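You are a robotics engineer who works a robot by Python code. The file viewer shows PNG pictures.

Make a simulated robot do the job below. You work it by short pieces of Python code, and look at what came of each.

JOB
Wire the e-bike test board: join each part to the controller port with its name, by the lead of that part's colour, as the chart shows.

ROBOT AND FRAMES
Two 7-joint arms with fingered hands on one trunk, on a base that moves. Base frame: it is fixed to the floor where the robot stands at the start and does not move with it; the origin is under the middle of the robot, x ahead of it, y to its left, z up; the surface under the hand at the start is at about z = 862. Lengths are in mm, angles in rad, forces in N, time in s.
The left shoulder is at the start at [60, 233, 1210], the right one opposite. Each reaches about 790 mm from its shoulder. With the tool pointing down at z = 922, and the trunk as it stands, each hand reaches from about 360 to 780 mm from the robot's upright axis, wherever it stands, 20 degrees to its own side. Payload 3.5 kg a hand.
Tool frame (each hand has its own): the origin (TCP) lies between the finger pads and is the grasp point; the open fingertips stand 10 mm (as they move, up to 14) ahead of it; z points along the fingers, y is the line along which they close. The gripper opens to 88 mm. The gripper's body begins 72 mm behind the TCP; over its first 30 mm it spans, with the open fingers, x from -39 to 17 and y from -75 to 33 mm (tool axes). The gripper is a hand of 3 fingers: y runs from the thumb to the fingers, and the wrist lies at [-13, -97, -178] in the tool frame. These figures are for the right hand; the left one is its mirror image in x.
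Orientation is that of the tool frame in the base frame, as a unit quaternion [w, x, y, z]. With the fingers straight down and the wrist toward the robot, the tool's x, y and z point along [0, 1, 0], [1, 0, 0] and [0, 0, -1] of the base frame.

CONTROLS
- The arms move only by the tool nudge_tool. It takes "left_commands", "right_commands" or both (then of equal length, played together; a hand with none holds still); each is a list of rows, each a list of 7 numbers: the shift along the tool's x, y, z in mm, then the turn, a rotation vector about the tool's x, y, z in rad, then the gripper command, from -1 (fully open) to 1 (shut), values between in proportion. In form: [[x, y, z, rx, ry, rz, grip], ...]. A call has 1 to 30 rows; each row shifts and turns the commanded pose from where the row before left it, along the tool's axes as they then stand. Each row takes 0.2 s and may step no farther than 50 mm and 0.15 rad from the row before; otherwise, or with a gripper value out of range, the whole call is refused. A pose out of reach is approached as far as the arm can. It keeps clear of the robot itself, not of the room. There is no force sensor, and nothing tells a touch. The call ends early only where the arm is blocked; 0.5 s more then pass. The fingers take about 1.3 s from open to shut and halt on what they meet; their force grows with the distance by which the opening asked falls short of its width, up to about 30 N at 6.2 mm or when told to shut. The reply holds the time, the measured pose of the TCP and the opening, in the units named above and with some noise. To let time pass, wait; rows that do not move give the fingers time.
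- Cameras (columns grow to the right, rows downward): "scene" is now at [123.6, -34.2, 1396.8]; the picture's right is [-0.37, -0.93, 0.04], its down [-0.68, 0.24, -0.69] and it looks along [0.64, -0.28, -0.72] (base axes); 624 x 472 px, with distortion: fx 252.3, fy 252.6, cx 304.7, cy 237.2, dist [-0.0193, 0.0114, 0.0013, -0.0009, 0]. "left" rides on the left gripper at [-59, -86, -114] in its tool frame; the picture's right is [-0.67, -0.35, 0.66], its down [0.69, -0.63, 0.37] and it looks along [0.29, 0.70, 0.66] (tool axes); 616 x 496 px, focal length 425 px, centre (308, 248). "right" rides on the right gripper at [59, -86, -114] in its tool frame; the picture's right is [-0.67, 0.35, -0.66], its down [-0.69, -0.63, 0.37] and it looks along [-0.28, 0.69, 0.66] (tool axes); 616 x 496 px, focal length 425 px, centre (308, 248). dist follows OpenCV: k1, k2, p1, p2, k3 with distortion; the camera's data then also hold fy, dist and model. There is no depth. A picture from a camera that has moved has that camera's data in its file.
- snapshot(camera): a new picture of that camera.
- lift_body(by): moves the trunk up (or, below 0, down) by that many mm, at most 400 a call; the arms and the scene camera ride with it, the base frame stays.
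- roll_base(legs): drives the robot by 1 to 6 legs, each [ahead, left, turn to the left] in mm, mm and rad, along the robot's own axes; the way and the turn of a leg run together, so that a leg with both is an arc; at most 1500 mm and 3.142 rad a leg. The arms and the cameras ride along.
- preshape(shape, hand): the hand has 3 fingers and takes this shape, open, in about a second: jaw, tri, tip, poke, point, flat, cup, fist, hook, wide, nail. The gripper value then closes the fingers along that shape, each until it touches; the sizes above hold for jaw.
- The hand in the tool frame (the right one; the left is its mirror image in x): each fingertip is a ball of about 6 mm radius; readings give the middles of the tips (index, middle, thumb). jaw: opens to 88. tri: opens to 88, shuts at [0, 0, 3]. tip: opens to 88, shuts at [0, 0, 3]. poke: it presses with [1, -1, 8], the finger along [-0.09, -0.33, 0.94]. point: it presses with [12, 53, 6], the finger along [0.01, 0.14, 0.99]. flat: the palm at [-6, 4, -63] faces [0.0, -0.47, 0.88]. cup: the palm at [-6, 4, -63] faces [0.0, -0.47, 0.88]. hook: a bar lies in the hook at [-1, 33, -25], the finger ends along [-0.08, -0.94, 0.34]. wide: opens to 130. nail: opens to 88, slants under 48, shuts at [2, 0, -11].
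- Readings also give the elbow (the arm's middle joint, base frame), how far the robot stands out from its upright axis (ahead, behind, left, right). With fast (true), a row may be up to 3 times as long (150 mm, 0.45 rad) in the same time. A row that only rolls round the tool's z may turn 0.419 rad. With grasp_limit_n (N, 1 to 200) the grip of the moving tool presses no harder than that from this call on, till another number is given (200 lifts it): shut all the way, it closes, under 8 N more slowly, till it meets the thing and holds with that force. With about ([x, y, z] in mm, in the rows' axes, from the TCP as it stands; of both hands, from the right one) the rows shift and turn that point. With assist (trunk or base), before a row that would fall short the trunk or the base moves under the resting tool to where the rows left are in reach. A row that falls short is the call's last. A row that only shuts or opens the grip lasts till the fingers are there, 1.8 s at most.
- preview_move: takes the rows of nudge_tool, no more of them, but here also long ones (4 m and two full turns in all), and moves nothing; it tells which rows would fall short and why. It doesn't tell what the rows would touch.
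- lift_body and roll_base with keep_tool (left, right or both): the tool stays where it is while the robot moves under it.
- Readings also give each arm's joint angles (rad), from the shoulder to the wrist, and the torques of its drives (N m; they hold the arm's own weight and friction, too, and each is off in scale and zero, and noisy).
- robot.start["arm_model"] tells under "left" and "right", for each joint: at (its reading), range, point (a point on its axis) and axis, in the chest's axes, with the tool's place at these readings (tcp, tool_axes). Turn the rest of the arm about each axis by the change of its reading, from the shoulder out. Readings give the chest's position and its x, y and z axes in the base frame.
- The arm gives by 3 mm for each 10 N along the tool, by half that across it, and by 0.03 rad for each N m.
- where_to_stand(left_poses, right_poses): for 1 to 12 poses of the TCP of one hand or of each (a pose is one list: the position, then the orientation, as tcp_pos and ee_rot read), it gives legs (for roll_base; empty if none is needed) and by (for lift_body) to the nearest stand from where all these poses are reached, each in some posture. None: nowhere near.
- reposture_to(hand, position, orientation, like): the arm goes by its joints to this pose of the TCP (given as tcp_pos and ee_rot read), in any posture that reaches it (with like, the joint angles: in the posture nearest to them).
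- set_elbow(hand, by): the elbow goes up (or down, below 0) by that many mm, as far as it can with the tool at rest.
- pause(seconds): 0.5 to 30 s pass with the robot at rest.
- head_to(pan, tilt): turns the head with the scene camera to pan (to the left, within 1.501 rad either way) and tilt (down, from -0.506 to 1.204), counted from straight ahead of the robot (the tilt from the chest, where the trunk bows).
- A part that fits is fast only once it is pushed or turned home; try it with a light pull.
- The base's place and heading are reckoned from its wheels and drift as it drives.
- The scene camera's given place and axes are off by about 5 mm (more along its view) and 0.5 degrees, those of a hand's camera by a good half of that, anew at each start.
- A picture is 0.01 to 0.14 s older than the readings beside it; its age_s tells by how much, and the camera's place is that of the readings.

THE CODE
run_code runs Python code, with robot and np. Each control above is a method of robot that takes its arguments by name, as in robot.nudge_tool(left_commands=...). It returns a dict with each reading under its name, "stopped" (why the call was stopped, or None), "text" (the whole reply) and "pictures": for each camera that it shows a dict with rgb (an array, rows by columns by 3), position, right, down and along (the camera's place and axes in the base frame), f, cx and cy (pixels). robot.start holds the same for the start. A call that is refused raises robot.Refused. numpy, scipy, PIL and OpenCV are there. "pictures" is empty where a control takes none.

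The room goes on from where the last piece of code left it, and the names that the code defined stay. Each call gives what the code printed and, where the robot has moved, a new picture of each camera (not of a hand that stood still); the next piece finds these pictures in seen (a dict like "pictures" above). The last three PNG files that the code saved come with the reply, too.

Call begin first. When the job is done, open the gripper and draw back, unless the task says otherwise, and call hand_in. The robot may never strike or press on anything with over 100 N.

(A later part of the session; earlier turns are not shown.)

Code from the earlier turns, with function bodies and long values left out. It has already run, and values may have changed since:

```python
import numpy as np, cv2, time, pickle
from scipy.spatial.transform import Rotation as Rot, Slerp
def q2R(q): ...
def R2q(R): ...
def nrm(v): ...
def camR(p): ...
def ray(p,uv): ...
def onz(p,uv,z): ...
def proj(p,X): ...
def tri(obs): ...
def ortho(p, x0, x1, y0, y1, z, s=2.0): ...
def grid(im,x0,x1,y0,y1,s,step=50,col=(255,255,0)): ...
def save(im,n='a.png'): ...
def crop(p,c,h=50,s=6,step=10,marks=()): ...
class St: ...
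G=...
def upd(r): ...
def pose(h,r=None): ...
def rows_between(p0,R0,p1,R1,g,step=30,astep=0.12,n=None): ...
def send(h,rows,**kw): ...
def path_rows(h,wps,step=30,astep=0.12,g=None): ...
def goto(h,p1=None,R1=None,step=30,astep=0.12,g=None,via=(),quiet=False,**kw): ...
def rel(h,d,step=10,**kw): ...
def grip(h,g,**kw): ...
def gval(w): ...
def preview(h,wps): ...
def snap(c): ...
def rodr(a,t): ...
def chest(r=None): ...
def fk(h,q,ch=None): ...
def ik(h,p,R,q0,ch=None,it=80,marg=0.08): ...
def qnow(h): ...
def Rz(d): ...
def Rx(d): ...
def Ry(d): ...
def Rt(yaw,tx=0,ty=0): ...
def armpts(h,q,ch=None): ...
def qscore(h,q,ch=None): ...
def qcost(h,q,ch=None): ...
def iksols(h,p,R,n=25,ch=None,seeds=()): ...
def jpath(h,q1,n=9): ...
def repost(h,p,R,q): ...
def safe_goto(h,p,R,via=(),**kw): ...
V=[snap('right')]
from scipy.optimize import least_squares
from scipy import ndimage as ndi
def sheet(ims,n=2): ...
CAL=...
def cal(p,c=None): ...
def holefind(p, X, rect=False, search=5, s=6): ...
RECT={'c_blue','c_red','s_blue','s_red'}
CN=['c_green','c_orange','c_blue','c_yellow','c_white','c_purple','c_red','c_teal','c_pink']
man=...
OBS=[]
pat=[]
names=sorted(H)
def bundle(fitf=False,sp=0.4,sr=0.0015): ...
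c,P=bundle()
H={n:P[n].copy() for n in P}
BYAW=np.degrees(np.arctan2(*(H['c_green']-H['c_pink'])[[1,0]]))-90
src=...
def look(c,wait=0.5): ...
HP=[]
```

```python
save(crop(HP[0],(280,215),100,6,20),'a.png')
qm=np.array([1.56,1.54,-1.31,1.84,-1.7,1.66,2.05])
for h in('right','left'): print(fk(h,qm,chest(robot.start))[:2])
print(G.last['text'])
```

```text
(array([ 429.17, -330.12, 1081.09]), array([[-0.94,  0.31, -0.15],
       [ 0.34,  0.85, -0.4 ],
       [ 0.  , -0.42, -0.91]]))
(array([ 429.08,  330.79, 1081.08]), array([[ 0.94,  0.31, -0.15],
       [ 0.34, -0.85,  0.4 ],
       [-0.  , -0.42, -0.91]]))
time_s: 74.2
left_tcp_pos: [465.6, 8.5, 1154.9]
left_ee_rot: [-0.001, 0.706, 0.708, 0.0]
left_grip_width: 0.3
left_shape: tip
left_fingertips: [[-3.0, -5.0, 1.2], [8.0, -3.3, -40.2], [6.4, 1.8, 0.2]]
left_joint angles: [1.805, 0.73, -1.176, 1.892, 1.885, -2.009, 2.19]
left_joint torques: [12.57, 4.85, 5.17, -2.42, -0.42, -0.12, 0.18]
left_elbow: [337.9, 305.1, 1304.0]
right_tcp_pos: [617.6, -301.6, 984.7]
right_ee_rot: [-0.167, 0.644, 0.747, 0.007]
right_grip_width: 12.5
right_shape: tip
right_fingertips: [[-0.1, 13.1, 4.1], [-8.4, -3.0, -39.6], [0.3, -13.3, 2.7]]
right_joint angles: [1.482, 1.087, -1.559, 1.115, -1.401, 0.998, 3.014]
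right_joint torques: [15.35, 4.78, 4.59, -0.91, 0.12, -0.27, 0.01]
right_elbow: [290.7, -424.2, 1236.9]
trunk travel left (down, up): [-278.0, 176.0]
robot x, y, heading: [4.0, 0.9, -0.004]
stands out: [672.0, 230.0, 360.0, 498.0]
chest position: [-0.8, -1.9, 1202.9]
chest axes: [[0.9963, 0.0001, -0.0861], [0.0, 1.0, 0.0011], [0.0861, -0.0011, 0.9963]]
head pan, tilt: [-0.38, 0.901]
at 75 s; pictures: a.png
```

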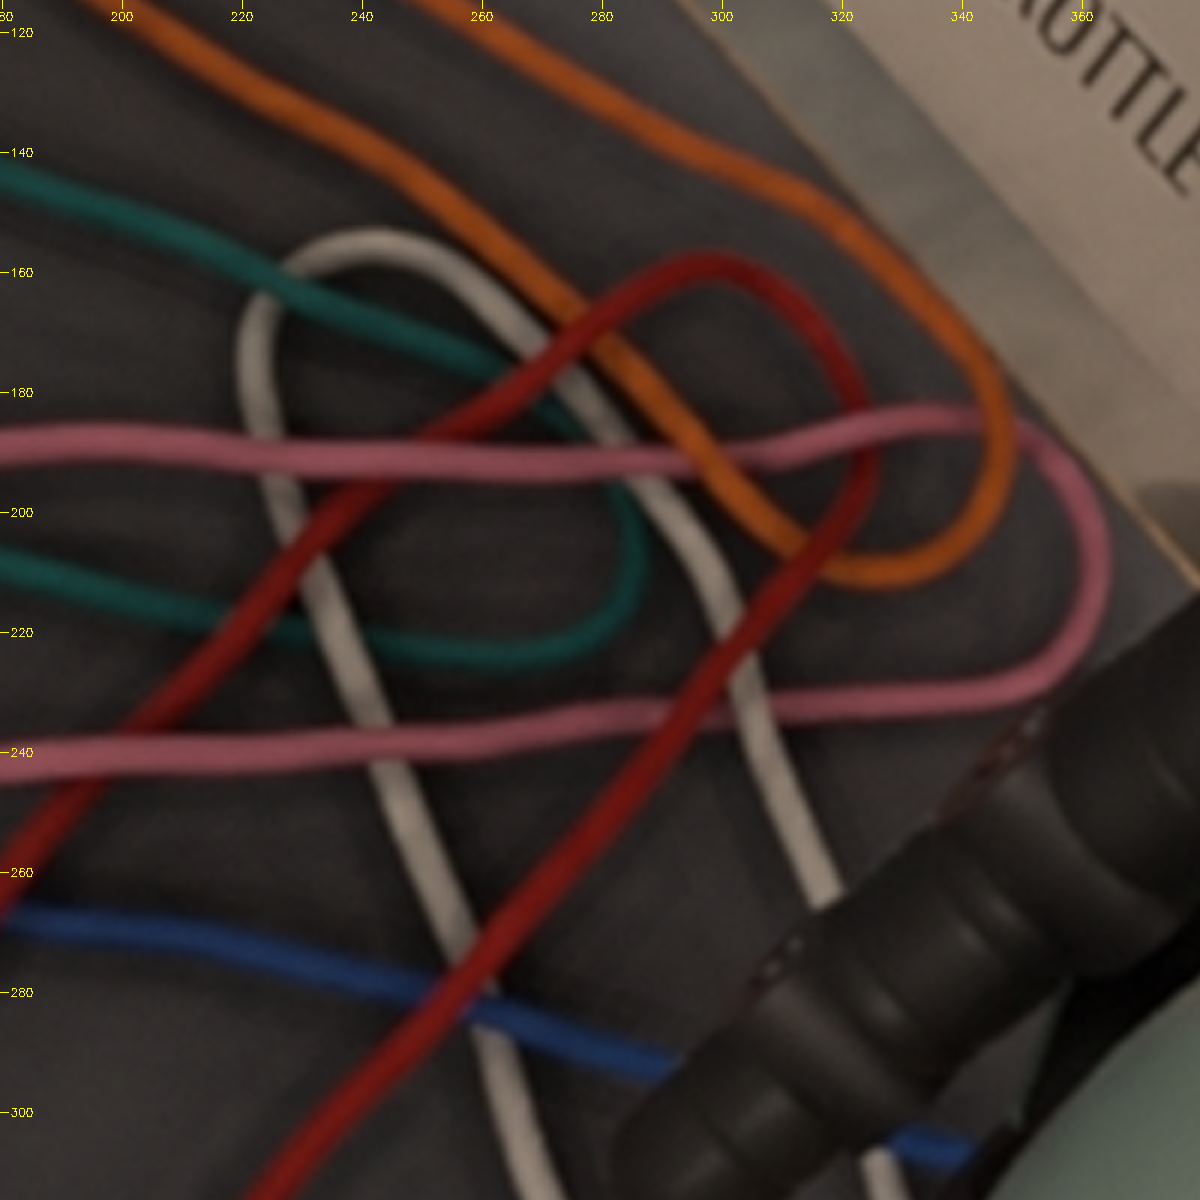

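```python
r=grip('left',gval(14)); print(r['left_fingertips'])
safe_goto('right',[480,-400,1030],Rt(60,10,0)); print(qnow('right'))
P=np.array([430,150,1090.]);R1=Rt(-70,20,0)
s=iksols('left',P,R1,n=30,seeds=[qm])
for c_,q in s[:8]: print('%.2f'%c_,q,fk('left',q)[2][3])
print(qnow('left'))
q1,ok=ik('left',P,R1,qm); print(q1,ok); jpath('left',q1)
```

```text
[[0.0, 13.4, 4.1], [8.0, -3.3, -40.2], [0.2, -13.2, 3.0]]
right at [ 482.  -400.1 1031.9] err [ 2.  -0.1  1.9] ang 0.009 w 12.5
[ 1.43  1.57 -1.47  1.56 -1.32  1.24  1.89]
0.00 [ 1.27  0.97 -0.76  1.9   2.25 -1.99  0.59] [ 295.71  416.29 1192.63]
0.00 [ 1.43  1.09 -1.01  1.91  2.25 -1.73  0.45] [ 287.87  426.32 1239.94]
0.03 [ 1.23  0.94 -0.7   1.9  -2.27  2.06  2.38] [ 297.67  411.47 1179.3 ]
0.28 [ 2.01  1.17 -1.77  1.91  2.36 -1.19  0.1 ] [ 264.59  407.39 1355.06]
0.43 [ 2.2   1.12 -2.04  1.91 -1.23  1.02  2.55] [ 256.01  386.45 1391.32]
0.54 [ 1.62  1.15 -1.26  1.91 -1.77  1.53  2.58] [ 279.99  426.74 1281.65]
0.57 [ 1.68  1.16 -1.34  1.91 -1.72  1.47  2.59] [ 277.66  425.33 1293.64]
0.77 [ 2.28  1.08 -2.15  1.91  2.52 -0.96 -0.13] [ 252.21  374.78 1406.29]
[ 1.8   0.73 -1.18  1.89  1.88 -2.01  2.19]
[ 1.62  1.15 -1.26  1.91 -1.77  1.53  2.58] True
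tcp [ 463.   10. 1158.] wrist [ 366.   23. 1335.] elb [ 338.  307. 1303.]
tcp [ 513.  -31. 1197.] wrist [ 378.   41. 1331.] elb [ 334.  323. 1300.]
tcp [ 535.  -63. 1258.] wrist [ 389.   60. 1326.] elb [ 329.  340. 1297.]
tcp [ 517.  -85. 1309.] wrist [ 399.   80. 1321.] elb [ 323.  355. 1294.]
tcp [ 469.  -94. 1317.] wrist [ 408.  100. 1315.] elb [ 316.  371. 1291.]
tcp [ 423.  -80. 1275.] wrist [ 416.  120. 1309.] elb [ 308.  386. 1288.]
tcp [ 402.  -33. 1201.] wrist [ 422.  141. 1303.] elb [ 300.  400. 1286.]
tcp [ 410.   48. 1130.] wrist [ 428.  162. 1297.] elb [ 290.  414. 1284.]
tcp [ 430.  150. 1090.] wrist [ 432.  183. 1290.] elb [ 280.  427. 1282.]
at 80 s; pictures: scene, right, left
```

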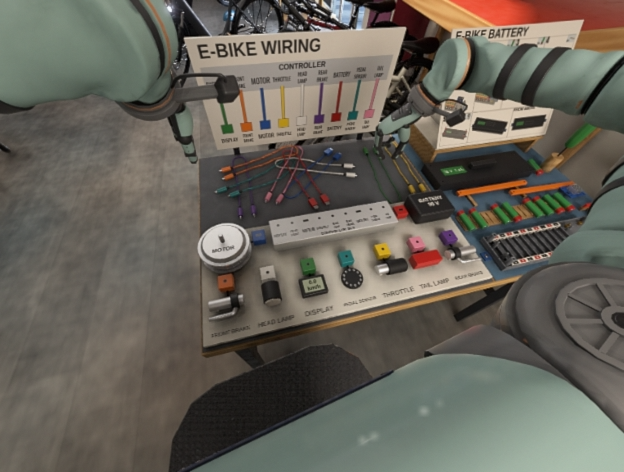

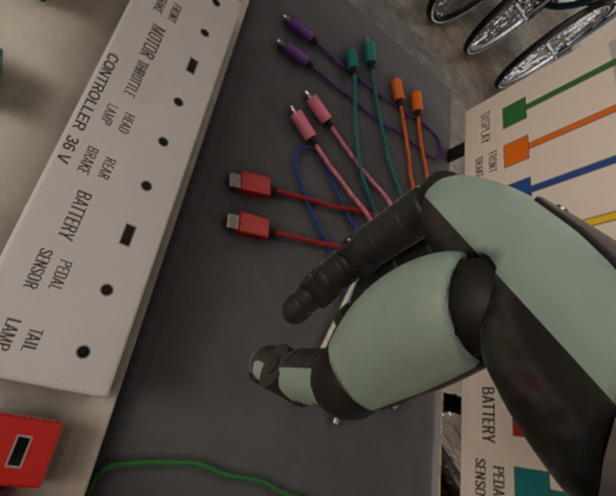

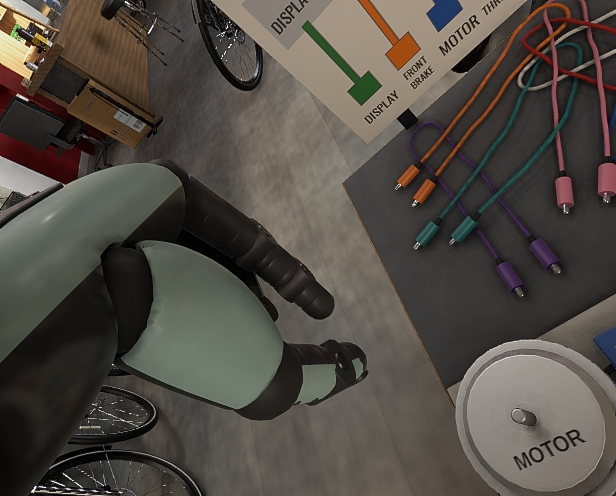

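```python
safe_goto('right',[480,-450,1080],Rt(60,10,0))
VL=[]
for p,R in [([430,60,1090],Rt(-70,20,0)),([420,-100,1020],Rt(-85,20,0)),([450,-150,1000],Rt(-60,10,-25)),([430,-130,1000],Rt(-95,5,30)),([480,-170,1000],Rt(-25,5,-20))]:
    if safe_goto('left',p,R): VL.append(look('left')); print(qnow('left'))
save(sheet(VL[:4]),'a.png')
```

```text
right at [ 480.7 -448.  1078.4] err [ 0.7  2.  -1.6] ang 0.007 w 12.5
left at [ 431.6   61.2 1088.8] err [ 1.6  1.2 -1.2] ang 0.004 w 12.1
[ 1.43  0.76 -0.85  1.82  2.21 -1.99  0.76]
left at [ 419.4  -99.9 1024.5] err [-0.6  0.1  4.5] ang 0.003 w 12.1
[ 1.46  0.24 -0.96  1.46  1.94 -1.89  0.54]
left at [ 449.7 -149.7  996.6] err [-0.3  0.3 -3.4] ang 0.007 w 12.1
[ 1.31  0.16 -0.83  1.22  1.82 -1.57  0.71]
left at [ 429.4 -130.7 1000.3] err [-0.6 -0.7  0.3] ang 0.006 w 12.1
[ 1.22  0.28 -0.98  1.81  1.24 -1.52  0.17]
left at [ 480.2 -169.6 1000.3] err [0.2 0.4 0.3] ang 0.004 w 12.1
[ 1.28  0.15 -0.87  1.42  1.28 -1.55  1.44]
at 96 s; pictures: scene, right, left, a.png
```

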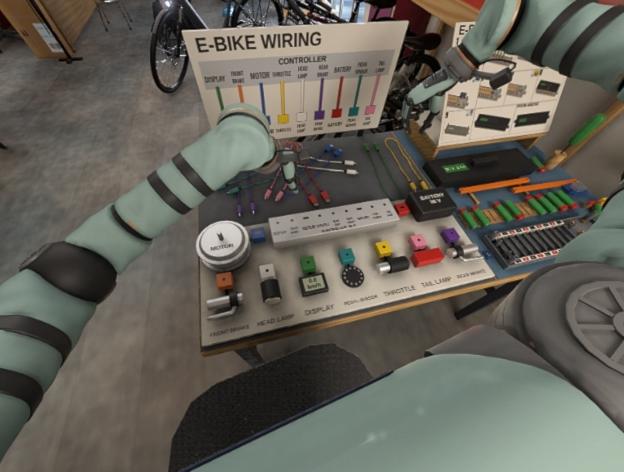

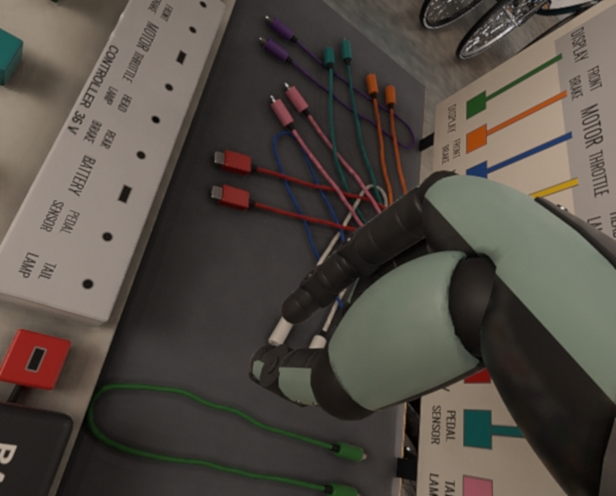

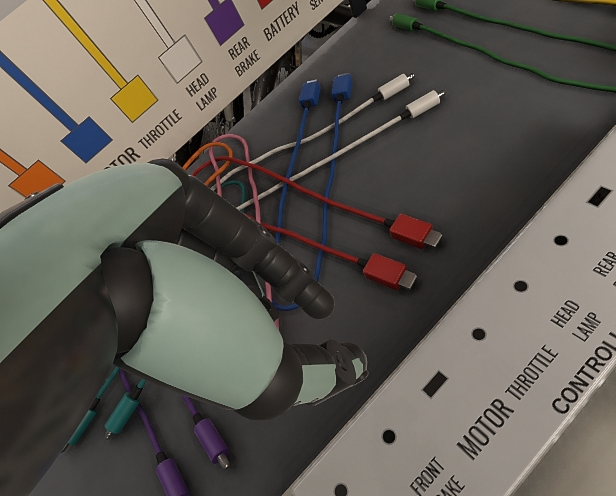

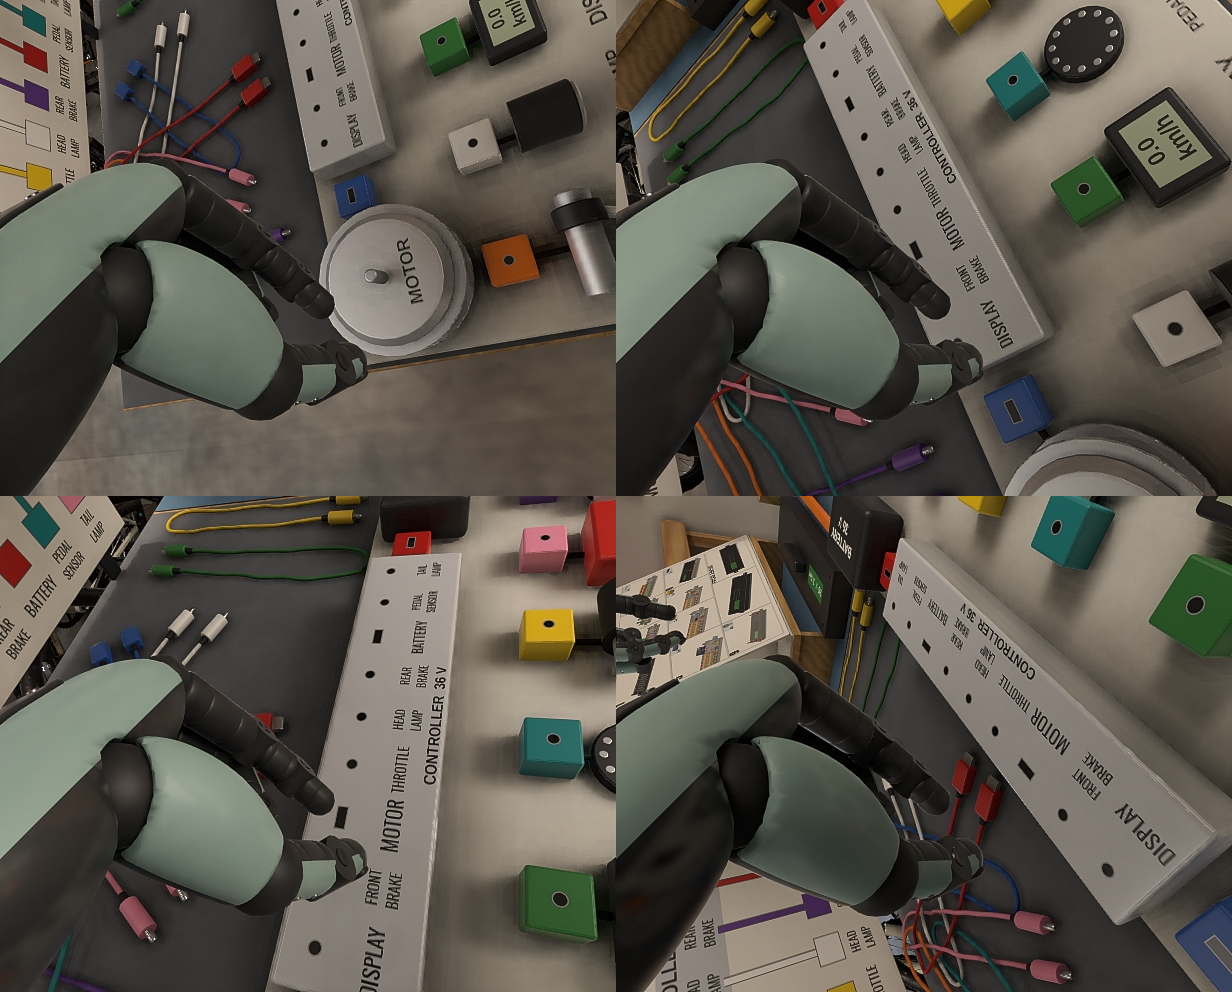

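```python
src=r'''
def adj(p,d):
    R=camR(p); q=dict(p); q['position']=np.array(p['position'])+R@d[:3]; q['right'],q['down'],q['along']=(R@Rot.from_rotvec(d[3:6]).as_matrix()).T; return q
if 'USED' not in globals(): USED=set()
def detect(p,search=3,thr=14,skip=()):
    ob=[]
    for n,X in H.items():
        if n in USED or n in skip: continue
        v=X-p['position']
        if v@p['along']<40 or -v[2]/np.linalg.norm(v)<0.2: continue
        uv=proj(p,X)
        if not(10<uv[0]<p['rgb'].shape[1]-10 and 10<uv[1]<p['rgb'].shape[0]-10): continue
        Y,sc,o=holefind(p,X,n in RECT,search=search)
        if sc>thr: ob.append((n,proj(p,Y),sc))
    return ob
def register(p,search=3,sp=0.7,sr=0.002,verbose=True,skip=()):
    ob=detect(p,search,skip=skip); d=np.zeros(6); r=np.zeros((0,2))
    while ob:
        X=np.array([H[n] for n,_,_ in ob]); U=np.array([u for _,u,_ in ob])
        f=lambda d:np.r_[((proj(adj(p,d),X)-U)/0.15).ravel(),d[:3]/sp,d[3:]/sr]
        d=least_squares(f,np.zeros(6),loss='cauchy',f_scale=3,x_scale=[1,1,1,.004,.004,.004]).x
        r=np.linalg.norm(np.atleast_2d(proj(adj(p,d),X))-U,axis=1)
        if r.max()<0.5: break
        ob.pop(int(r.argmax())); d=np.zeros(6)
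    q=adj(p,d); q['ob']=ob; q['d']=d
    if verbose: print(p['cam'],'reg',len(ob),'rms %.2f'%(np.sqrt((r**2).mean()) if len(ob) else -1),'d',d[:3],d[3:]*1000)
    return q
'''
open('lib9.py','w').write(src); exec(src)
for it in range(2):
    ds=[register(cal(v),search=7 if it==0 else 3,sp=4,sr=0.01) for v in VL]
    def f(x):
        c=np.r_[x[:6],0]; d=x[6:].reshape(-1,6); r=[]
        for v,q,di in zip(VL,ds,d):
            cm=cal(v,c+np.r_[di,0]); r+=[(proj(cm,H[n])-uv)/0.15 for n,uv,_ in q['ob']]
        return np.r_[np.concatenate(r),(d[:,:3]/.4).ravel(),(d[:,3:]/.0015).ravel()]
    s=least_squares(f,np.zeros(6+6*len(VL)),x_scale='jac'); CAL['left']=np.r_[s.x[:6],0]; print(CAL['left'][:3],CAL['left'][3:]*1000)
ds=[register(cal(v)) for v in VL]
ds=[register(cal(v)) for v in V]
```

```text
left reg 9 rms 0.03 d [ 1.56 -1.09  5.83] [-6.28 -1.08  0.32]
left reg 11 rms 0.06 d [ 0.31 -1.65  4.33] [-3.61 -1.18 -0.6 ]
left reg 13 rms 0.09 d [ 0.9  -1.48  5.69] [-4.46  0.01 -0.77]
left reg 12 rms 0.08 d [-0.41 -2.09  4.89] [-6.8  -0.24  1.32]
left reg 6 rms 0.04 d [ 2.22 -0.98  3.61] [-1.53 -2.7  -1.06]
[ 0.55 -1.73  4.95] [-5.68  0.25 -0.3   0.  ]
left reg 9 rms 0.03 d [1.05 0.56 0.84] [-0.76 -1.46  0.73]
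left reg 11 rms 0.05 d [-0.16  0.02 -0.63] [ 1.93 -1.69 -0.22]
left reg 13 rms 0.09 d [0.39 0.22 0.73] [ 1.17 -0.34 -0.4 ]
left reg 12 rms 0.07 d [-0.94 -0.38 -0.06] [-1.17 -0.59  1.67]
left reg 6 rms 0.03 d [ 0.77 -0.23 -0.78] [-0.32  0.89 -1.42]
[ 0.59 -1.75  4.96] [-5.71  0.13 -0.24  0.  ]
left reg 9 rms 0.05 d [0.49 0.46 0.7 ] [-1.12 -0.12  0.83]
left reg 11 rms 0.05 d [-0.21 -0.02 -0.64] [ 1.78 -1.56 -0.22]
left reg 13 rms 0.09 d [0.32 0.18 0.71] [ 1.02 -0.15 -0.44]
left reg 12 rms 0.07 d [-0.98 -0.27 -0.04] [-0.87 -0.42  1.37]
left reg 6 rms 0.04 d [ 0.67 -0.15 -0.72] [-0.11  1.32 -1.56]
right reg 14 rms 0.04 d [-0.12 -0.16  0.05] [ 0.08 -0.19  0.2 ]
right reg 13 rms 0.03 d [-0.13 -0.57 -0.24] [-0.07 -1.47  0.13]
right reg 9 rms 0.05 d [ 0.14  0.13 -0.12] [-0.44  0.58  0.58]
right reg 7 rms 0.03 d [ 0.02 -0.03  0.05] [-0.19  0.27  0.41]
right reg 7 rms 0.03 d [-0.31  0.09 -0.37] [ 0.46 -0.43 -0.16]
right reg 15 rms 0.05 d [0.25 0.39 1.32] [ 0.33 -0.56 -1.08]
right reg 10 rms 0.06 d [ 0.14  0.1  -0.08] [-0.41  0.28 -0.01]
right reg 11 rms 0.02 d [ 0.64  0.   -0.27] [ 0.56 -0.   -0.5 ]
right reg 6 rms 0.05 d [-0.02  0.46  0.22] [-0.53  0.19  0.35]
right reg 10 rms 0.11 d [-0.15 -0.81  0.15] [-0.21  0.04 -0.2 ]
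at 96 s; pictures: none, as the robot has not moved
```

```python
VLr=[register(cal(v),verbose=False) for v in VL]; Vr=[register(cal(v),verbose=False) for v in V]
save(sheet([crop(VLr[2],(140,420),40,7),crop(VLr[3],(420,430),40,7),crop(VLr[3],(435,470),40,7),crop(VLr[4],(410,232),40,7),crop(VLr[4],(392,273),40,7),crop(VLr[4],(210,442),40,7)],3),'a.png')
MT={}
for h in('left','right'):
    T=[]
    for k in range(8):
        upd(robot.pause(seconds=0.5)); v=snap(h); p,R=pose(h); T.append((R.T@(v['position']-p),R.T@camR(v)))
    t=np.array([a for a,b in T]); Rm=Rot.from_matrix(np.array([b for a,b in T])).mean()
    print(h,t.mean(0),t.std(0),(Rot.from_matrix(np.array([b for a,b in T]))*Rm.inv()).as_rotvec().std(0)*1000); MT[h]=(t.mean(0),Rm.as_matrix())
    print(MT[h][1].round(4).tolist())
```

```text
left [ -57.29  -86.59 -113.95] [0.07 0.11 0.04] [0.73 0.47 0.13]
[[-0.6689, 0.6865, 0.2852], [-0.3496, -0.6291, 0.6943], [0.656, 0.3647, 0.6608]]
right [  59.44  -85.59 -115.06] [0.   0.01 0.03] [0.02 0.02 0.01]
[[-0.6697, -0.6856, -0.2854], [0.3474, -0.6289, 0.6955], [-0.6563, 0.3666, 0.6594]]
at 104 s; pictures: scene, a.png
```

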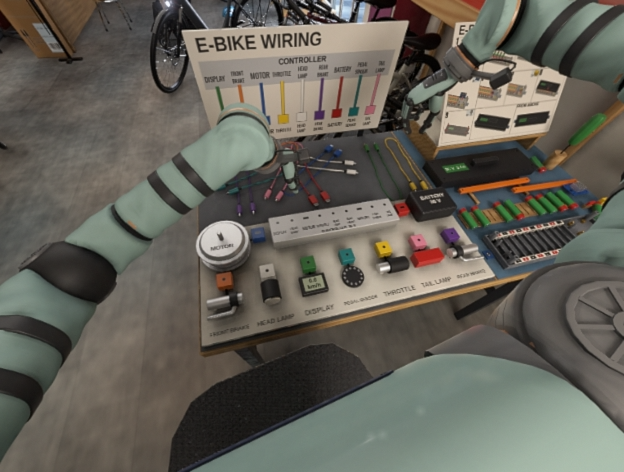

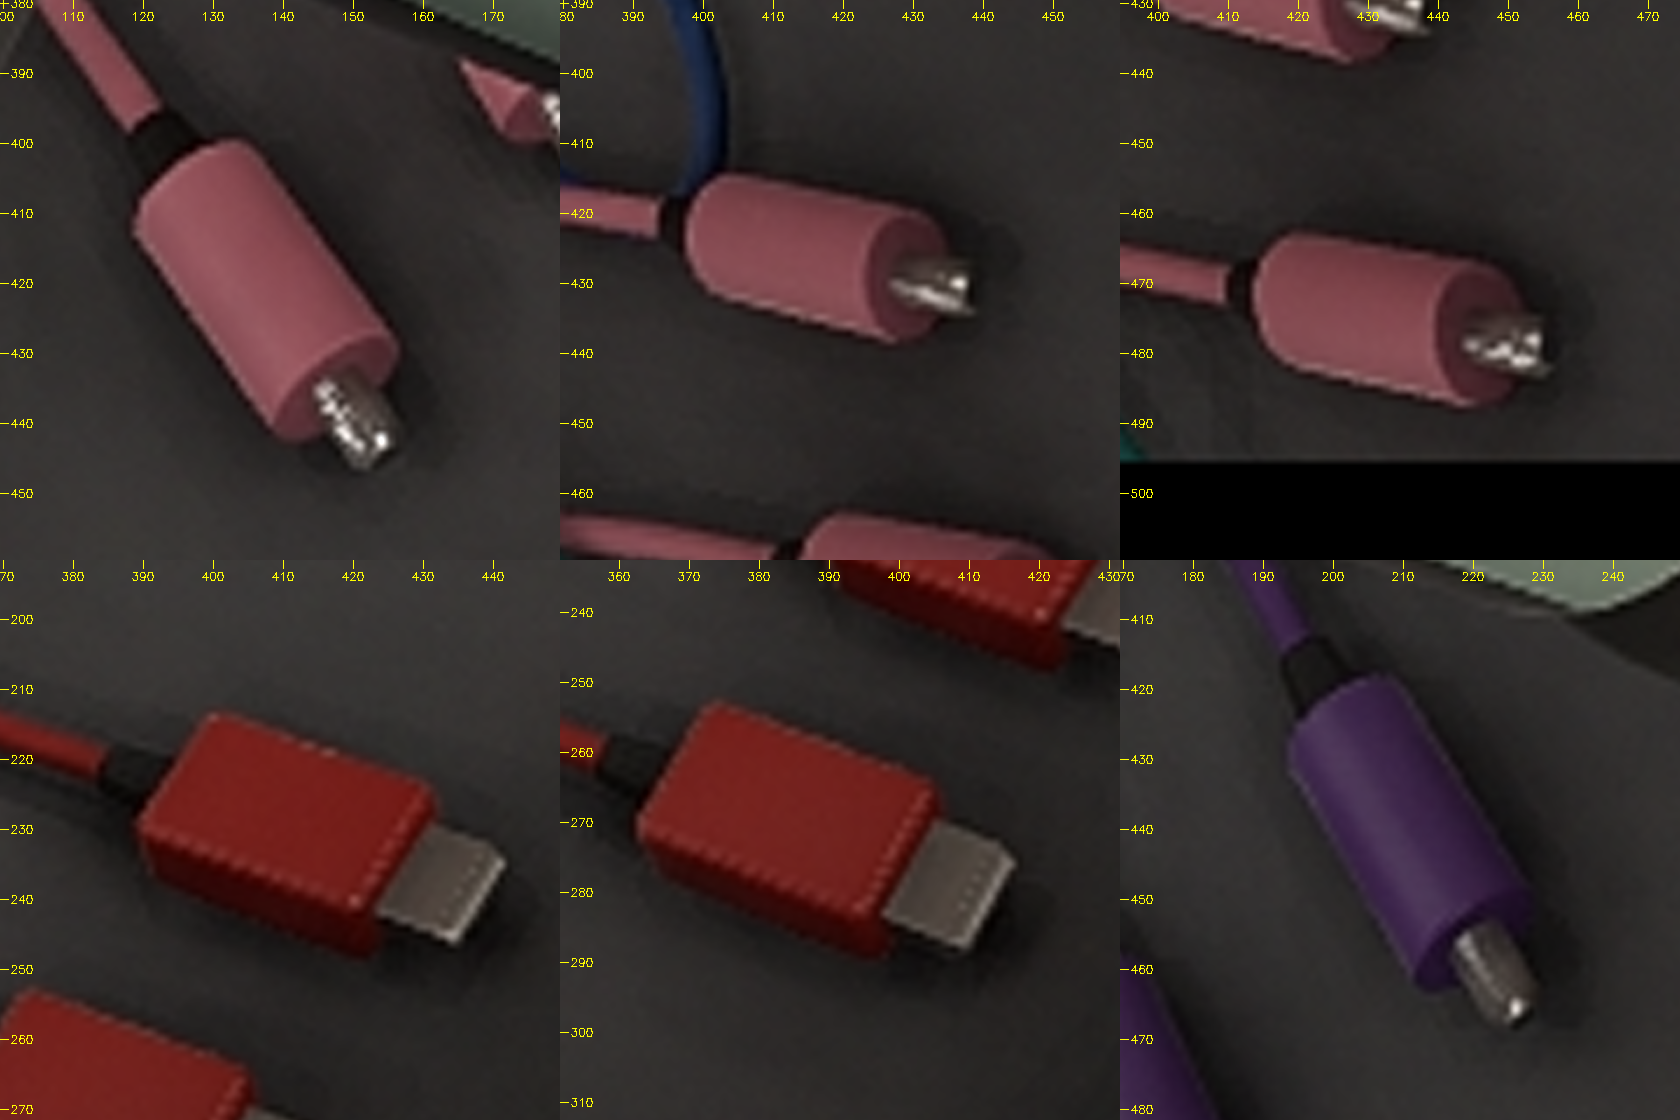

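```python
src=r'''
DIM={'round':np.array([7.0,7.0,14.0]),'usb':np.array([9.0,4.5,14.0])}   # half width (local x), half thickness (local y), half length (local z, toward the pin)
PIN={'round':(2.75,2.75,10.0),'usb':(6.0,2.25,10.0)}
COL={'green':(45,105,40),'yellow':(200,155,30),'red':(135,30,25),'blue':(30,55,115),'pink':(160,85,95),'teal':(30,95,85),'orange':(170,75,22),'purple':(75,38,100),'white':(175,160,145)}
def kind(col): return 'usb' if col in('red','blue') else 'round'
def unit_pts(k):
    if k=='round':
        a=np.linspace(0,2*np.pi,72,endpoint=False); ring=np.c_[np.cos(a),np.sin(a)]
    else: ring=np.array([[1,1],[-1,1],[-1,-1],[1,-1.]])
    return np.vstack([np.c_[ring,np.full(len(ring),s)] for s in(-1,1.)])
def frame(a,up=(0,0,1)):
    a=nrm(a); x=np.cross(up,a)
    if np.linalg.norm(x)<0.2: x=np.cross((1,0,0),a)
    x=nrm(x); return np.c_[x,np.cross(a,x),a]
def contour(p,c,R,k,dim,sp=1.5):
    U=unit_pts(k); uv=proj(p,c+(U*dim)@R.T); idx=cv2.convexHull(uv.astype(np.float32),returnPoints=False).ravel()
    ctr=uv.mean(0); L=[];N=[];acc=0
    for i,j in zip(idx,np.roll(idx,-1)):
        e=uv[j]-uv[i]; l=np.linalg.norm(e)
        if l<1e-6: continue
        n=np.array([e[1],-e[0]])/l; n=n if n@(uv[i]-ctr)>0 else -n
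        while acc<l:
            L.append(U[i]+(U[j]-U[i])*acc/l); N.append(n); acc+=sp
        acc-=l
    return np.array(L),np.array(N)
def hue_ok(px,col,tol=0.9):
    c=np.array(COL[col],float); 
    if col=='white': return (px.mean(-1)>70)&((px.max(-1)-px.min(-1))/(px.max(-1)+1)<0.33)
    u=c-c.mean(); v=px-px.mean(-1,keepdims=True); nv=np.linalg.norm(v,axis=-1)+1e-6
    return ((v@u)/nv/np.linalg.norm(u)>tol)&(nv/(px.mean(-1)+8)>0.45*np.linalg.norm(u)/(c.mean()+8))
def edges(p,uv,N,col,rng):
    t=np.arange(-rng-2.5,rng+2.51,0.25); P=(uv[:,None,:]+t[None,:,None]*N[:,None,:]).astype(np.float32)
    prof=cv2.remap(p['rgb'].astype(np.float32),P[...,0],P[...,1],cv2.INTER_LINEAR,borderMode=cv2.BORDER_REPLICATE)
    prof=ndi.gaussian_filter1d(prof,2,axis=1); g=np.linalg.norm(prof[:,4:]-prof[:,:-4],axis=2); g=np.pad(g,((0,0),(2,2)))
    ok=hue_ok(prof,col); sc=g*np.roll(ok,7,1)
    if col!='white':
        u=np.array(COL[col],float);u-=u.mean(); ch=prof@nrm(u); drop=np.roll(ch,6,1)-np.roll(ch,-6,1); sc=sc*(drop>0.3*np.roll(ch,6,1))
    pk=(g>=np.roll(g,1,1))&(g>=np.roll(g,-1,1)); sc=sc*pk; sc[:,np.abs(t)>rng]=0
    j=sc.argmax(1); i=np.arange(len(j)); j=np.clip(j,1,len(t)-2); v=sc[i,j]>5
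    den=g[i,j-1]-2*g[i,j]+g[i,j+1]; off=np.clip(0.5*(g[i,j-1]-g[i,j+1])/np.where(den==0,-1,den),-1,1)
    H_,W_=p['rgb'].shape[:2]; v&=(uv[:,0]>3)&(uv[:,1]>3)&(uv[:,0]<W_-4)&(uv[:,1]<H_-4)
    if 'mask' in p: v&=~p['mask'][np.clip(uv[:,1].round().astype(int),0,H_-1),np.clip(uv[:,0].round().astype(int),0,W_-1)]
    return t[j]+off*0.25,v
def fitplug(views,col,c,R,fitdim=False,rngs=(7,5,3,2,1.5,1.2),prior=None,verbose=True):
    k=kind(col); dim=DIM[k].copy(); c=np.array(c,float); R=R.copy()
    for rng in rngs:
        D=[]
        for p in views:
            L,N=contour(p,c,R,k,dim); uv=proj(p,c+(L*dim)@R.T); t,v=edges(p,uv,N,col,rng)
            D.append((p,L[v],N[v],uv[v]+t[v,None]*N[v],len(v)))
        def st(x):
            d=dim+(x[6:9] if k=='usb' else x[[6,6,8]])*fitdim
            return c+x[:3],R@Rot.from_rotvec(x[3:6]).as_matrix(),d
        def f(x):
            c2,R2,d=st(x); r=[((np.atleast_2d(proj(p,c2+(L*d)@R2.T))-T)*N).sum(1) for p,L,N,T,_ in D if len(L)]
            ex=np.r_[x[:3]*0.03,x[3:6]*[.3,.3,.3 if k=='usb' else 30],x[6:]*0.05]
            if prior is not None: ex=np.r_[ex,prior(c2,R2)]
            return np.concatenate(r+[ex])
        n=sum(len(d[1]) for d in D); fs=max(0.3,rng/5)
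        def loss(z):
            rho=np.vstack([z,np.ones_like(z),np.zeros_like(z)]); zz=z[:n]; rho[:,:n]=[np.log1p(zz),1/(1+zz),-1/(1+zz)**2]; return rho
        s=least_squares(f,np.zeros(9),loss=loss,f_scale=fs,x_scale=[1,1,1,.07,.07,.07,1,1,1]); r=f(s.x)[:n]; c,R,dim=st(s.x)
    if verbose: print(col,'c',c,'axis',R[:,2].round(3).tolist(),'az %.1f'%np.degrees(np.arctan2(R[1,2],R[0,2])),'n',[(len(d[1]),d[4]) for d in D],'mad %.2f'%(np.median(np.abs(r)) if n else -1),dim if fitdim else '')
    return c,R
def show(p,col,c,R,h=45,s=6,extra=(),ctr=None):
    k=kind(col); dim=DIM[k]; pin=PIN[k]; m=proj(p,c+R[:,2]*5 if ctr is None else ctr); o=crop(p,m,h,s,20); u0=np.round(m).astype(int)-h
    for cc,d in((c,dim),(c+R[:,2]*(dim[2]+pin[2]/2),np.array([pin[0],pin[1],pin[2]/2]))):
        L,N=contour(p,cc,R,k,d,1.2)
        for q in (proj(p,cc+(L*d)@R.T)-u0)*s+(s-1)/2: cv2.circle(o,(int(round(q[0])),int(round(q[1]))),0,(0,255,255),2)
    for X in extra:
        q=(proj(p,X)-u0)*s+(s-1)/2; cv2.drawMarker(o,(int(round(q[0])),int(round(q[1]))),(255,0,255),cv2.MARKER_CROSS,11,1)
    return o
def azv(az): return np.array([np.cos(np.radians(az)),np.sin(np.radians(az)),0])
'''
open('lib10.py','w').write(src); exec(src)
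X=tri([(VLr[2],(137,421)),(Vr[8],(177,137))]); print(X)
c1,R1=fitplug([VLr[2],VLr[3],Vr[8],Vr[4]],'pink',X[0],frame(azv(143)),True)
X=tri([(VLr[4],(411,230)),(Vr[8],(264,288))]); print(X)
c2,R2=fitplug([VLr[4],VLr[3],Vr[8],Vr[4]],'red',X[0],frame(azv(183)),True)
X=tri([(VLr[4],(210,441)),(Vr[8],(104,116))]); print(X)
c3,R3=fitplug([VLr[4],VLr[1],Vr[8],Vr[7]],'purple',X[0],frame(azv(172)),True)
save(sheet([show(VLr[2],'pink',c1,R1,35),show(Vr[8],'pink',c1,R1,35),show(VLr[4],'red',c2,R2,35),show(Vr[4],'red',c2,R2,35),show(VLr[4],'purple',c3,R3,35),show(Vr[8],'purple',c3,R3,35)],3))
```

```text
(array([ 609.71, -130.83,  856.55]), [array([0.9, 0.2]), array([ 0.5, -0.5])])
pink c [ 610.55 -131.25  856.39] axis [-0.805, 0.592, 0.031] az 143.7 n [(73, 79), (64, 70), (65, 65), (39, 54)] mad 0.15 [ 6.48  6.48 13.84]
(array([ 548.95, -285.18,  857.99]), [array([-1.4, -1.2]), array([-1.3,  1.3])])
red c [ 547.35 -285.    861.53] axis [-0.998, -0.07, -0.005] az -176.0 n [(71, 77), (52, 57), (68, 79), (64, 73)] mad 0.15 [ 8.73 -0.15 14.56]
(array([577.31, -76.12, 854.12]), [array([-0.3, -0.3]), array([-0.3,  0.2])])
purple c [577.2  -77.62 855.51] axis [-0.989, 0.144, 0.024] az 171.7 n [(64, 76), (56, 66), (47, 64), (30, 52)] mad 0.22 [ 6.59  6.59 12.64]
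at 104 s; pictures: a.png
```

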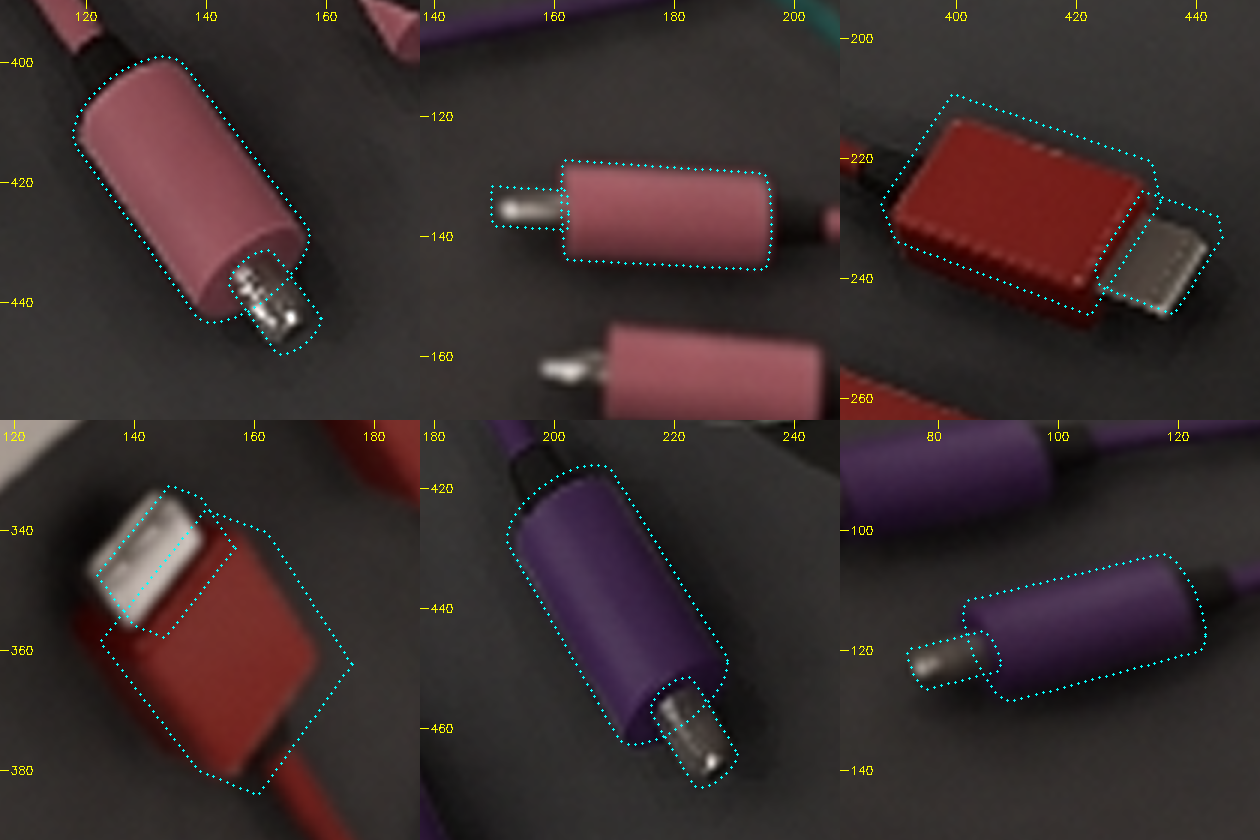

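```python
s=open('lib10.py').read().replace("sc=g*np.roll(ok,7,1)","sc=g*np.roll(ok,6,1)*(~np.roll(ok,-8,1))").replace("[7.0,7.0,14.0]","[6.5,6.5,14.0]").replace("(2.75,2.75,10.0)","(2.75,2.75,9.5)")
open('lib10.py','w').write(s); exec(s)
c1,R1=fitplug([VLr[2],VLr[3],Vr[8],Vr[4]],'pink',c1,frame(azv(143)),True)
c2,R2=fitplug([VLr[4],VLr[3],Vr[8],Vr[4],Vr[9]],'red',[547,-285,855],frame(azv(183)),True,rngs=(3,2,2,1.5,1.2))
c3,R3=fitplug([VLr[4],VLr[1],Vr[8],Vr[7]],'purple',c3,frame(azv(172)),True)
save(sheet([show(VLr[2],'pink',c1,R1,35),show(Vr[8],'pink',c1,R1,35),show(VLr[4],'red',c2,R2,35),show(Vr[4],'red',c2,R2,35),show(Vr[8],'red',c2,R2,35),show(Vr[9],'red',c2,R2,35)],3))
```

```text
pink c [ 610.47 -131.21  856.41] axis [-0.802, 0.597, 0.02] az 143.3 n [(69, 79), (60, 71), (45, 64), (28, 53)] mad 0.14 [ 6.5   6.5  13.76]
red c [ 548.41 -284.92  856.21] axis [-0.998, -0.063, 0.002] az -176.4 n [(67, 83), (58, 67), (58, 85), (67, 86), (64, 110)] mad 0.16 [ 8.57  5.4  13.44]
purple c [576.09 -77.46 855.55] axis [-0.989, 0.143, 0.027] az 171.8 n [(74, 81), (61, 69), (51, 68), (28, 55)] mad 0.21 [ 6.57  6.57 13.77]
at 104 s; pictures: a.png
```

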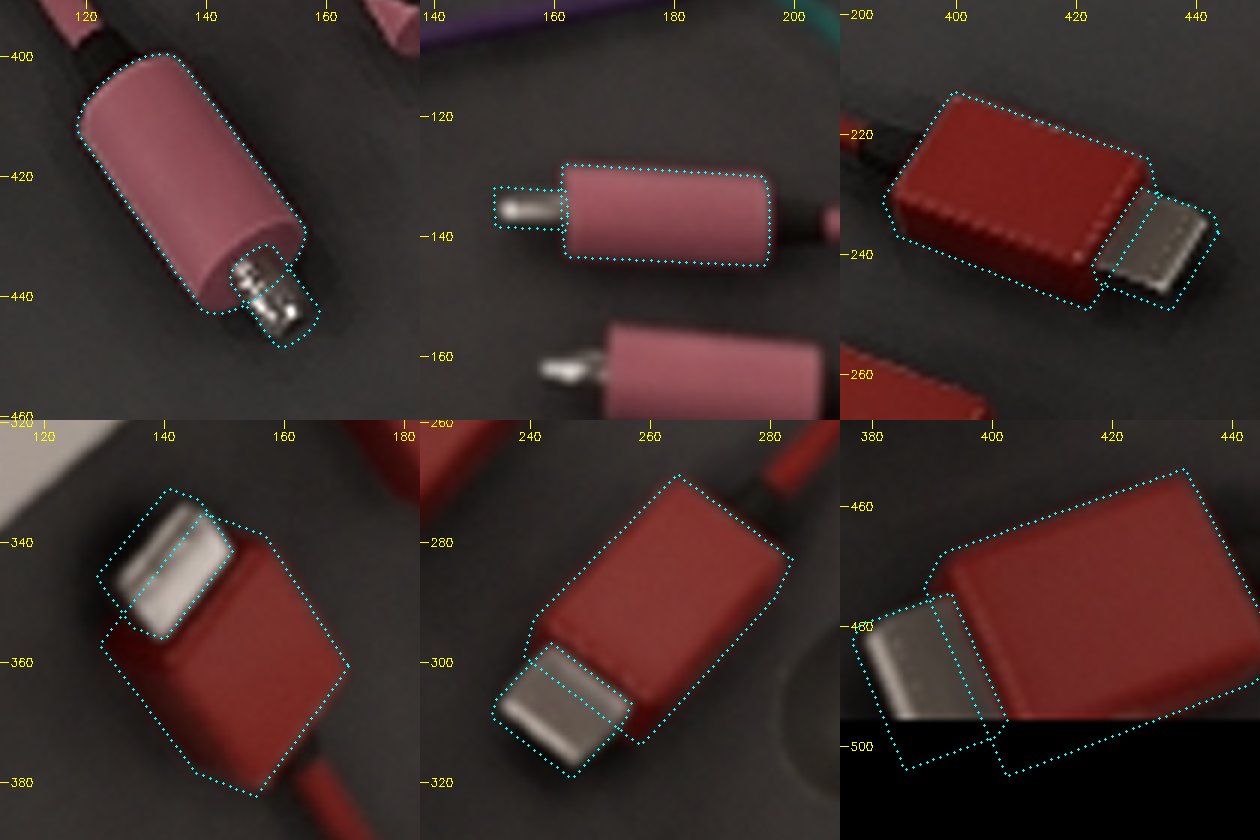

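```python
DIM['usb']=np.array([8.6,5.5,13.55]); DIM['round']=np.array([6.5,6.5,13.8]); ZM=850.0
src=r'''
DIM['usb']=np.array([8.6,5.5,13.55]); DIM['round']=np.array([6.5,6.5,13.8]); ZM=850.0
DOWN=np.array([0,0,-1.]); PINCH=np.array([0,0,3.0])
def sgn(h,opt): return (1 if opt==1 else -1)*(1 if h=='right' else -1)
def Rpick(h,az,th,opt=1):
    a=azv(az); t=np.radians(th); s=sgn(h,opt)
    x=s*(np.cos(t)*a-np.sin(t)*DOWN); z=np.sin(t)*a+np.cos(t)*DOWN
    return np.c_[x,np.cross(z,x),z]
def Rins(h,az,th,opt=1):
    # az: horizontal direction in which the fingers point
    a=azv(az); t=np.radians(th); s=sgn(h,opt)
    z=np.cos(t)*a+np.sin(t)*DOWN; x=s*(np.cos(t)*DOWN-np.sin(t)*a)
    return np.c_[x,np.cross(z,x),z]
'''
open('lib11.py','w').write(src); exec(src)
g1=fitplug([VLr[2],VLr[4]],'green',onz(VLr[2],(160,74),856.4),frame(azv(-8)))
g2=fitplug([VLr[2],VLr[4]],'green',onz(VLr[2],(175,55),856.4),frame(azv(-8)))
print('axle top',tri([(VLr[0],(372,275)),(Vr[9],(210,126)),(Vr[3],(382,198))]))
save(sheet([crop(Vr[9],(215,175),80,4,20),crop(Vr[4],(345,75),80,4,20),crop(Vr[6],(190,390),110,3,20),crop(VLr[3],(250,50),80,4,20)],2))
for nm,P,R in [('pick1',g1[0],Rpick('right',-8,50,1)),('pick2',g1[0],Rpick('right',-8,45,2))]+[(n+str(az),H[n]+[0,0,16],Rins('right',az,50,1)) for n in('c_green','c_white','c_pink') for az in(-7.5,)]+[(n+str(az),H[n]+[0,0,16],Rins('right',az,50,1)) for n in('s_orange','s_green','s_purple') for az in(0,30,60)]:
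    s=iksols('right',P,R,n=16); print(nm)
    br=set()
    for c_,q in s:
        key=(np.sign(q[5]),np.sign(q[4]))
        if key in br: continue
        br.add(key); print('   %.2f'%c_,q,{k:round(float(v),2) for k,v in qscore('right',q).items()})
```

```text
green c [ 708.57 -512.55  857.07] axis [0.818, -0.493, -0.296] az -31.1 n [(31, 37), (32, 39)] mad 0.22 
green c [ 698.8  -547.47  857.19] axis [0.898, -0.396, -0.191] az -23.8 n [(31, 40), (12, 44)] mad 0.20 
axle top (array([461.67,  17.68, 931.77]), [array([-1.3,  0.8]), array([ 0.1, -1.7]), array([-3.1, -0.4])])
pick1
pick2
c_green-7.5
   0.64 [ 1.54  1.07 -1.93  2.13  0.18 -0.64  0.93] {'m': 0.39, 'z': 1056.25, 'body': 244.49, 'sv': 0.34}
   1.56 [ 0.68  0.94 -0.86  2.11 -2.78  0.95  2.5 ] {'m': 0.08, 'z': 1042.83, 'body': 240.7, 'sv': 0.3}
c_white-7.5
   1.45 [ 1.28  1.52 -1.78  2.13 -0.03 -0.2   0.63] {'m': 0.38, 'z': 1056.79, 'body': 297.73, 'sv': 0.17}
   1.73 [ 0.94  1.52 -1.36  2.13  0.65 -0.24 -0.09] {'m': 0.38, 'z': 1056.59, 'body': 297.68, 'sv': 0.14}
   1.77 [ 0.71  1.48 -1.08  2.13 -2.35  0.32  2.58] {'m': 0.39, 'z': 1056.61, 'body': 297.89, 'sv': 0.14}
   6.01 [ 0.5  -0.32  0.81  2.12  2.59  2.51  0.05] {'m': 0.08, 'z': 930.06, 'body': 40.36, 'sv': 0.37}
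c_pink-7.5
   0.00 [-0.09  1.4  -0.14  1.85  2.18 -0.66 -1.68] {'m': 0.66, 'z': 1056.88, 'body': 343.86, 'sv': 0.25}
   0.00 [-0.1   1.13  0.09  1.85 -1.69  0.98  1.16] {'m': 0.66, 'z': 1054.21, 'body': 325.0, 'sv': 0.3}
   1.56 [ 1.53  0.13  2.21  1.88  1.17  2.78 -1.51] {'m': 0.08, 'z': 1056.89, 'body': 189.71, 'sv': 0.26}
s_orange0
   0.80 [ 1.81  0.46 -2.11  2.18  0.3  -1.12  1.48] {'m': 0.33, 'z': 1044.02, 'body': 152.85, 'sv': 0.34}
   8.05 [ 0.04 -0.18 -0.56  2.15  2.78  1.61  1.36] {'m': 0.08, 'z': 899.28, 'body': 2.18, 'sv': 0.37}
s_orange30
   0.49 [ 0.96  0.73 -1.23  2.08  1.12 -0.76 -0.6 ] {'m': 0.44, 'z': 1044.12, 'body': 210.5, 'sv': 0.25}
   0.89 [ 1.85  0.59 -2.22  2.07 -0.55 -0.46  1.52] {'m': 0.35, 'z': 1044.03, 'body': 206.51, 'sv': 0.24}
   3.03 [ 0.43  0.31 -0.62  2.06 -2.69  1.47  1.37] {'m': 0.17, 'z': 925.57, 'body': 156.98, 'sv': 0.4}
s_orange60
   0.00 [ 1.37  0.76 -1.61  1.82 -1.05  0.6   0.86] {'m': 0.7, 'z': 1044.1, 'body': 248.19, 'sv': 0.25}
   0.32 [ 1.35  0.76 -1.58  1.82  2.37 -0.62 -1.94] {'m': 0.49, 'z': 1044.14, 'body': 248.64, 'sv': 0.26}
   0.43 [ 1.76  0.64 -2.11  1.81  0.16  0.43 -0.05] {'m': 0.46, 'z': 1044.07, 'body': 218.63, 'sv': 0.35}
s_green0
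s_green30
   1.78 [ 0.12  0.81 -0.27  2.23  1.79 -1.36 -1.29] {'m': 0.28, 'z': 980.35, 'body': 226.43, 'sv': 0.36}
   2.03 [ 1.35  1.39 -1.9   2.26 -0.72  0.11  0.79] {'m': 0.25, 'z': 1044.32, 'body': 226.41, 'sv': 0.15}
   2.38 [ 1.63  1.3  -2.25  2.25  1.03  0.17 -0.94] {'m': 0.26, 'z': 1044.37, 'body': 226.37, 'sv': 0.11}
s_green60
   0.20 [ 0.45  1.   -0.56  1.98  2.32 -1.51 -1.75] {'m': 0.53, 'z': 1031.67, 'body': 274.55, 'sv': 0.4}
   0.22 [ 0.58  1.12 -0.76  1.99 -1.51  1.32  0.52] {'m': 0.53, 'z': 1044.34, 'body': 274.61, 'sv': 0.37}
s_purple0
   0.00 [ 0.26  1.95 -1.26  1.65  0.1   1.06 -0.53] {'m': 0.62, 'z': 1045.02, 'body': 336.72, 'sv': 0.3}
   0.36 [-0.67  1.31  0.35  1.61 -1.03  1.18  0.25] {'m': 0.48, 'z': 1044.97, 'body': 335.1, 'sv': 0.29}
   1.35 [ 1.44  0.77  2.41  1.63 -0.23 -2.69 -2.83] {'m': 0.15, 'z': 1045.01, 'body': 265.25, 'sv': 0.43}
   2.98 [ 0.05  0.49  1.05  1.65  2.53 -2.75 -1.06] {'m': 0.11, 'z': 939.3, 'body': 233.12, 'sv': 0.45}
s_purple30
   0.00 [ 0.95  1.77 -1.84  1.33 -0.5   1.57 -0.73] {'m': 0.72, 'z': 1045.01, 'body': 339.89, 'sv': 0.27}
   1.48 [ 1.39  0.8   2.4   1.31  0.26  2.76 -2.25] {'m': 0.11, 'z': 1045.04, 'body': 270.03, 'sv': 0.33}
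   1.56 [-0.11  0.99  0.5   1.3   2.78 -2.42 -1.75] {'m': 0.08, 'z': 1030.03, 'body': 313.04, 'sv': 0.31}
s_purple60
   0.81 [ 0.45  1.54 -0.91  1.06 -1.45  2.21 -1.04] {'m': 0.65, 'z': 1045.04, 'body': 341.58, 'sv': 0.17}
   1.91 [ 1.41  0.82  2.49  1.05 -1.05 -2.55  2.9 ] {'m': 0.08, 'z': 1045.11, 'body': 271.6, 'sv': 0.22}
at 104 s; pictures: a.png
```

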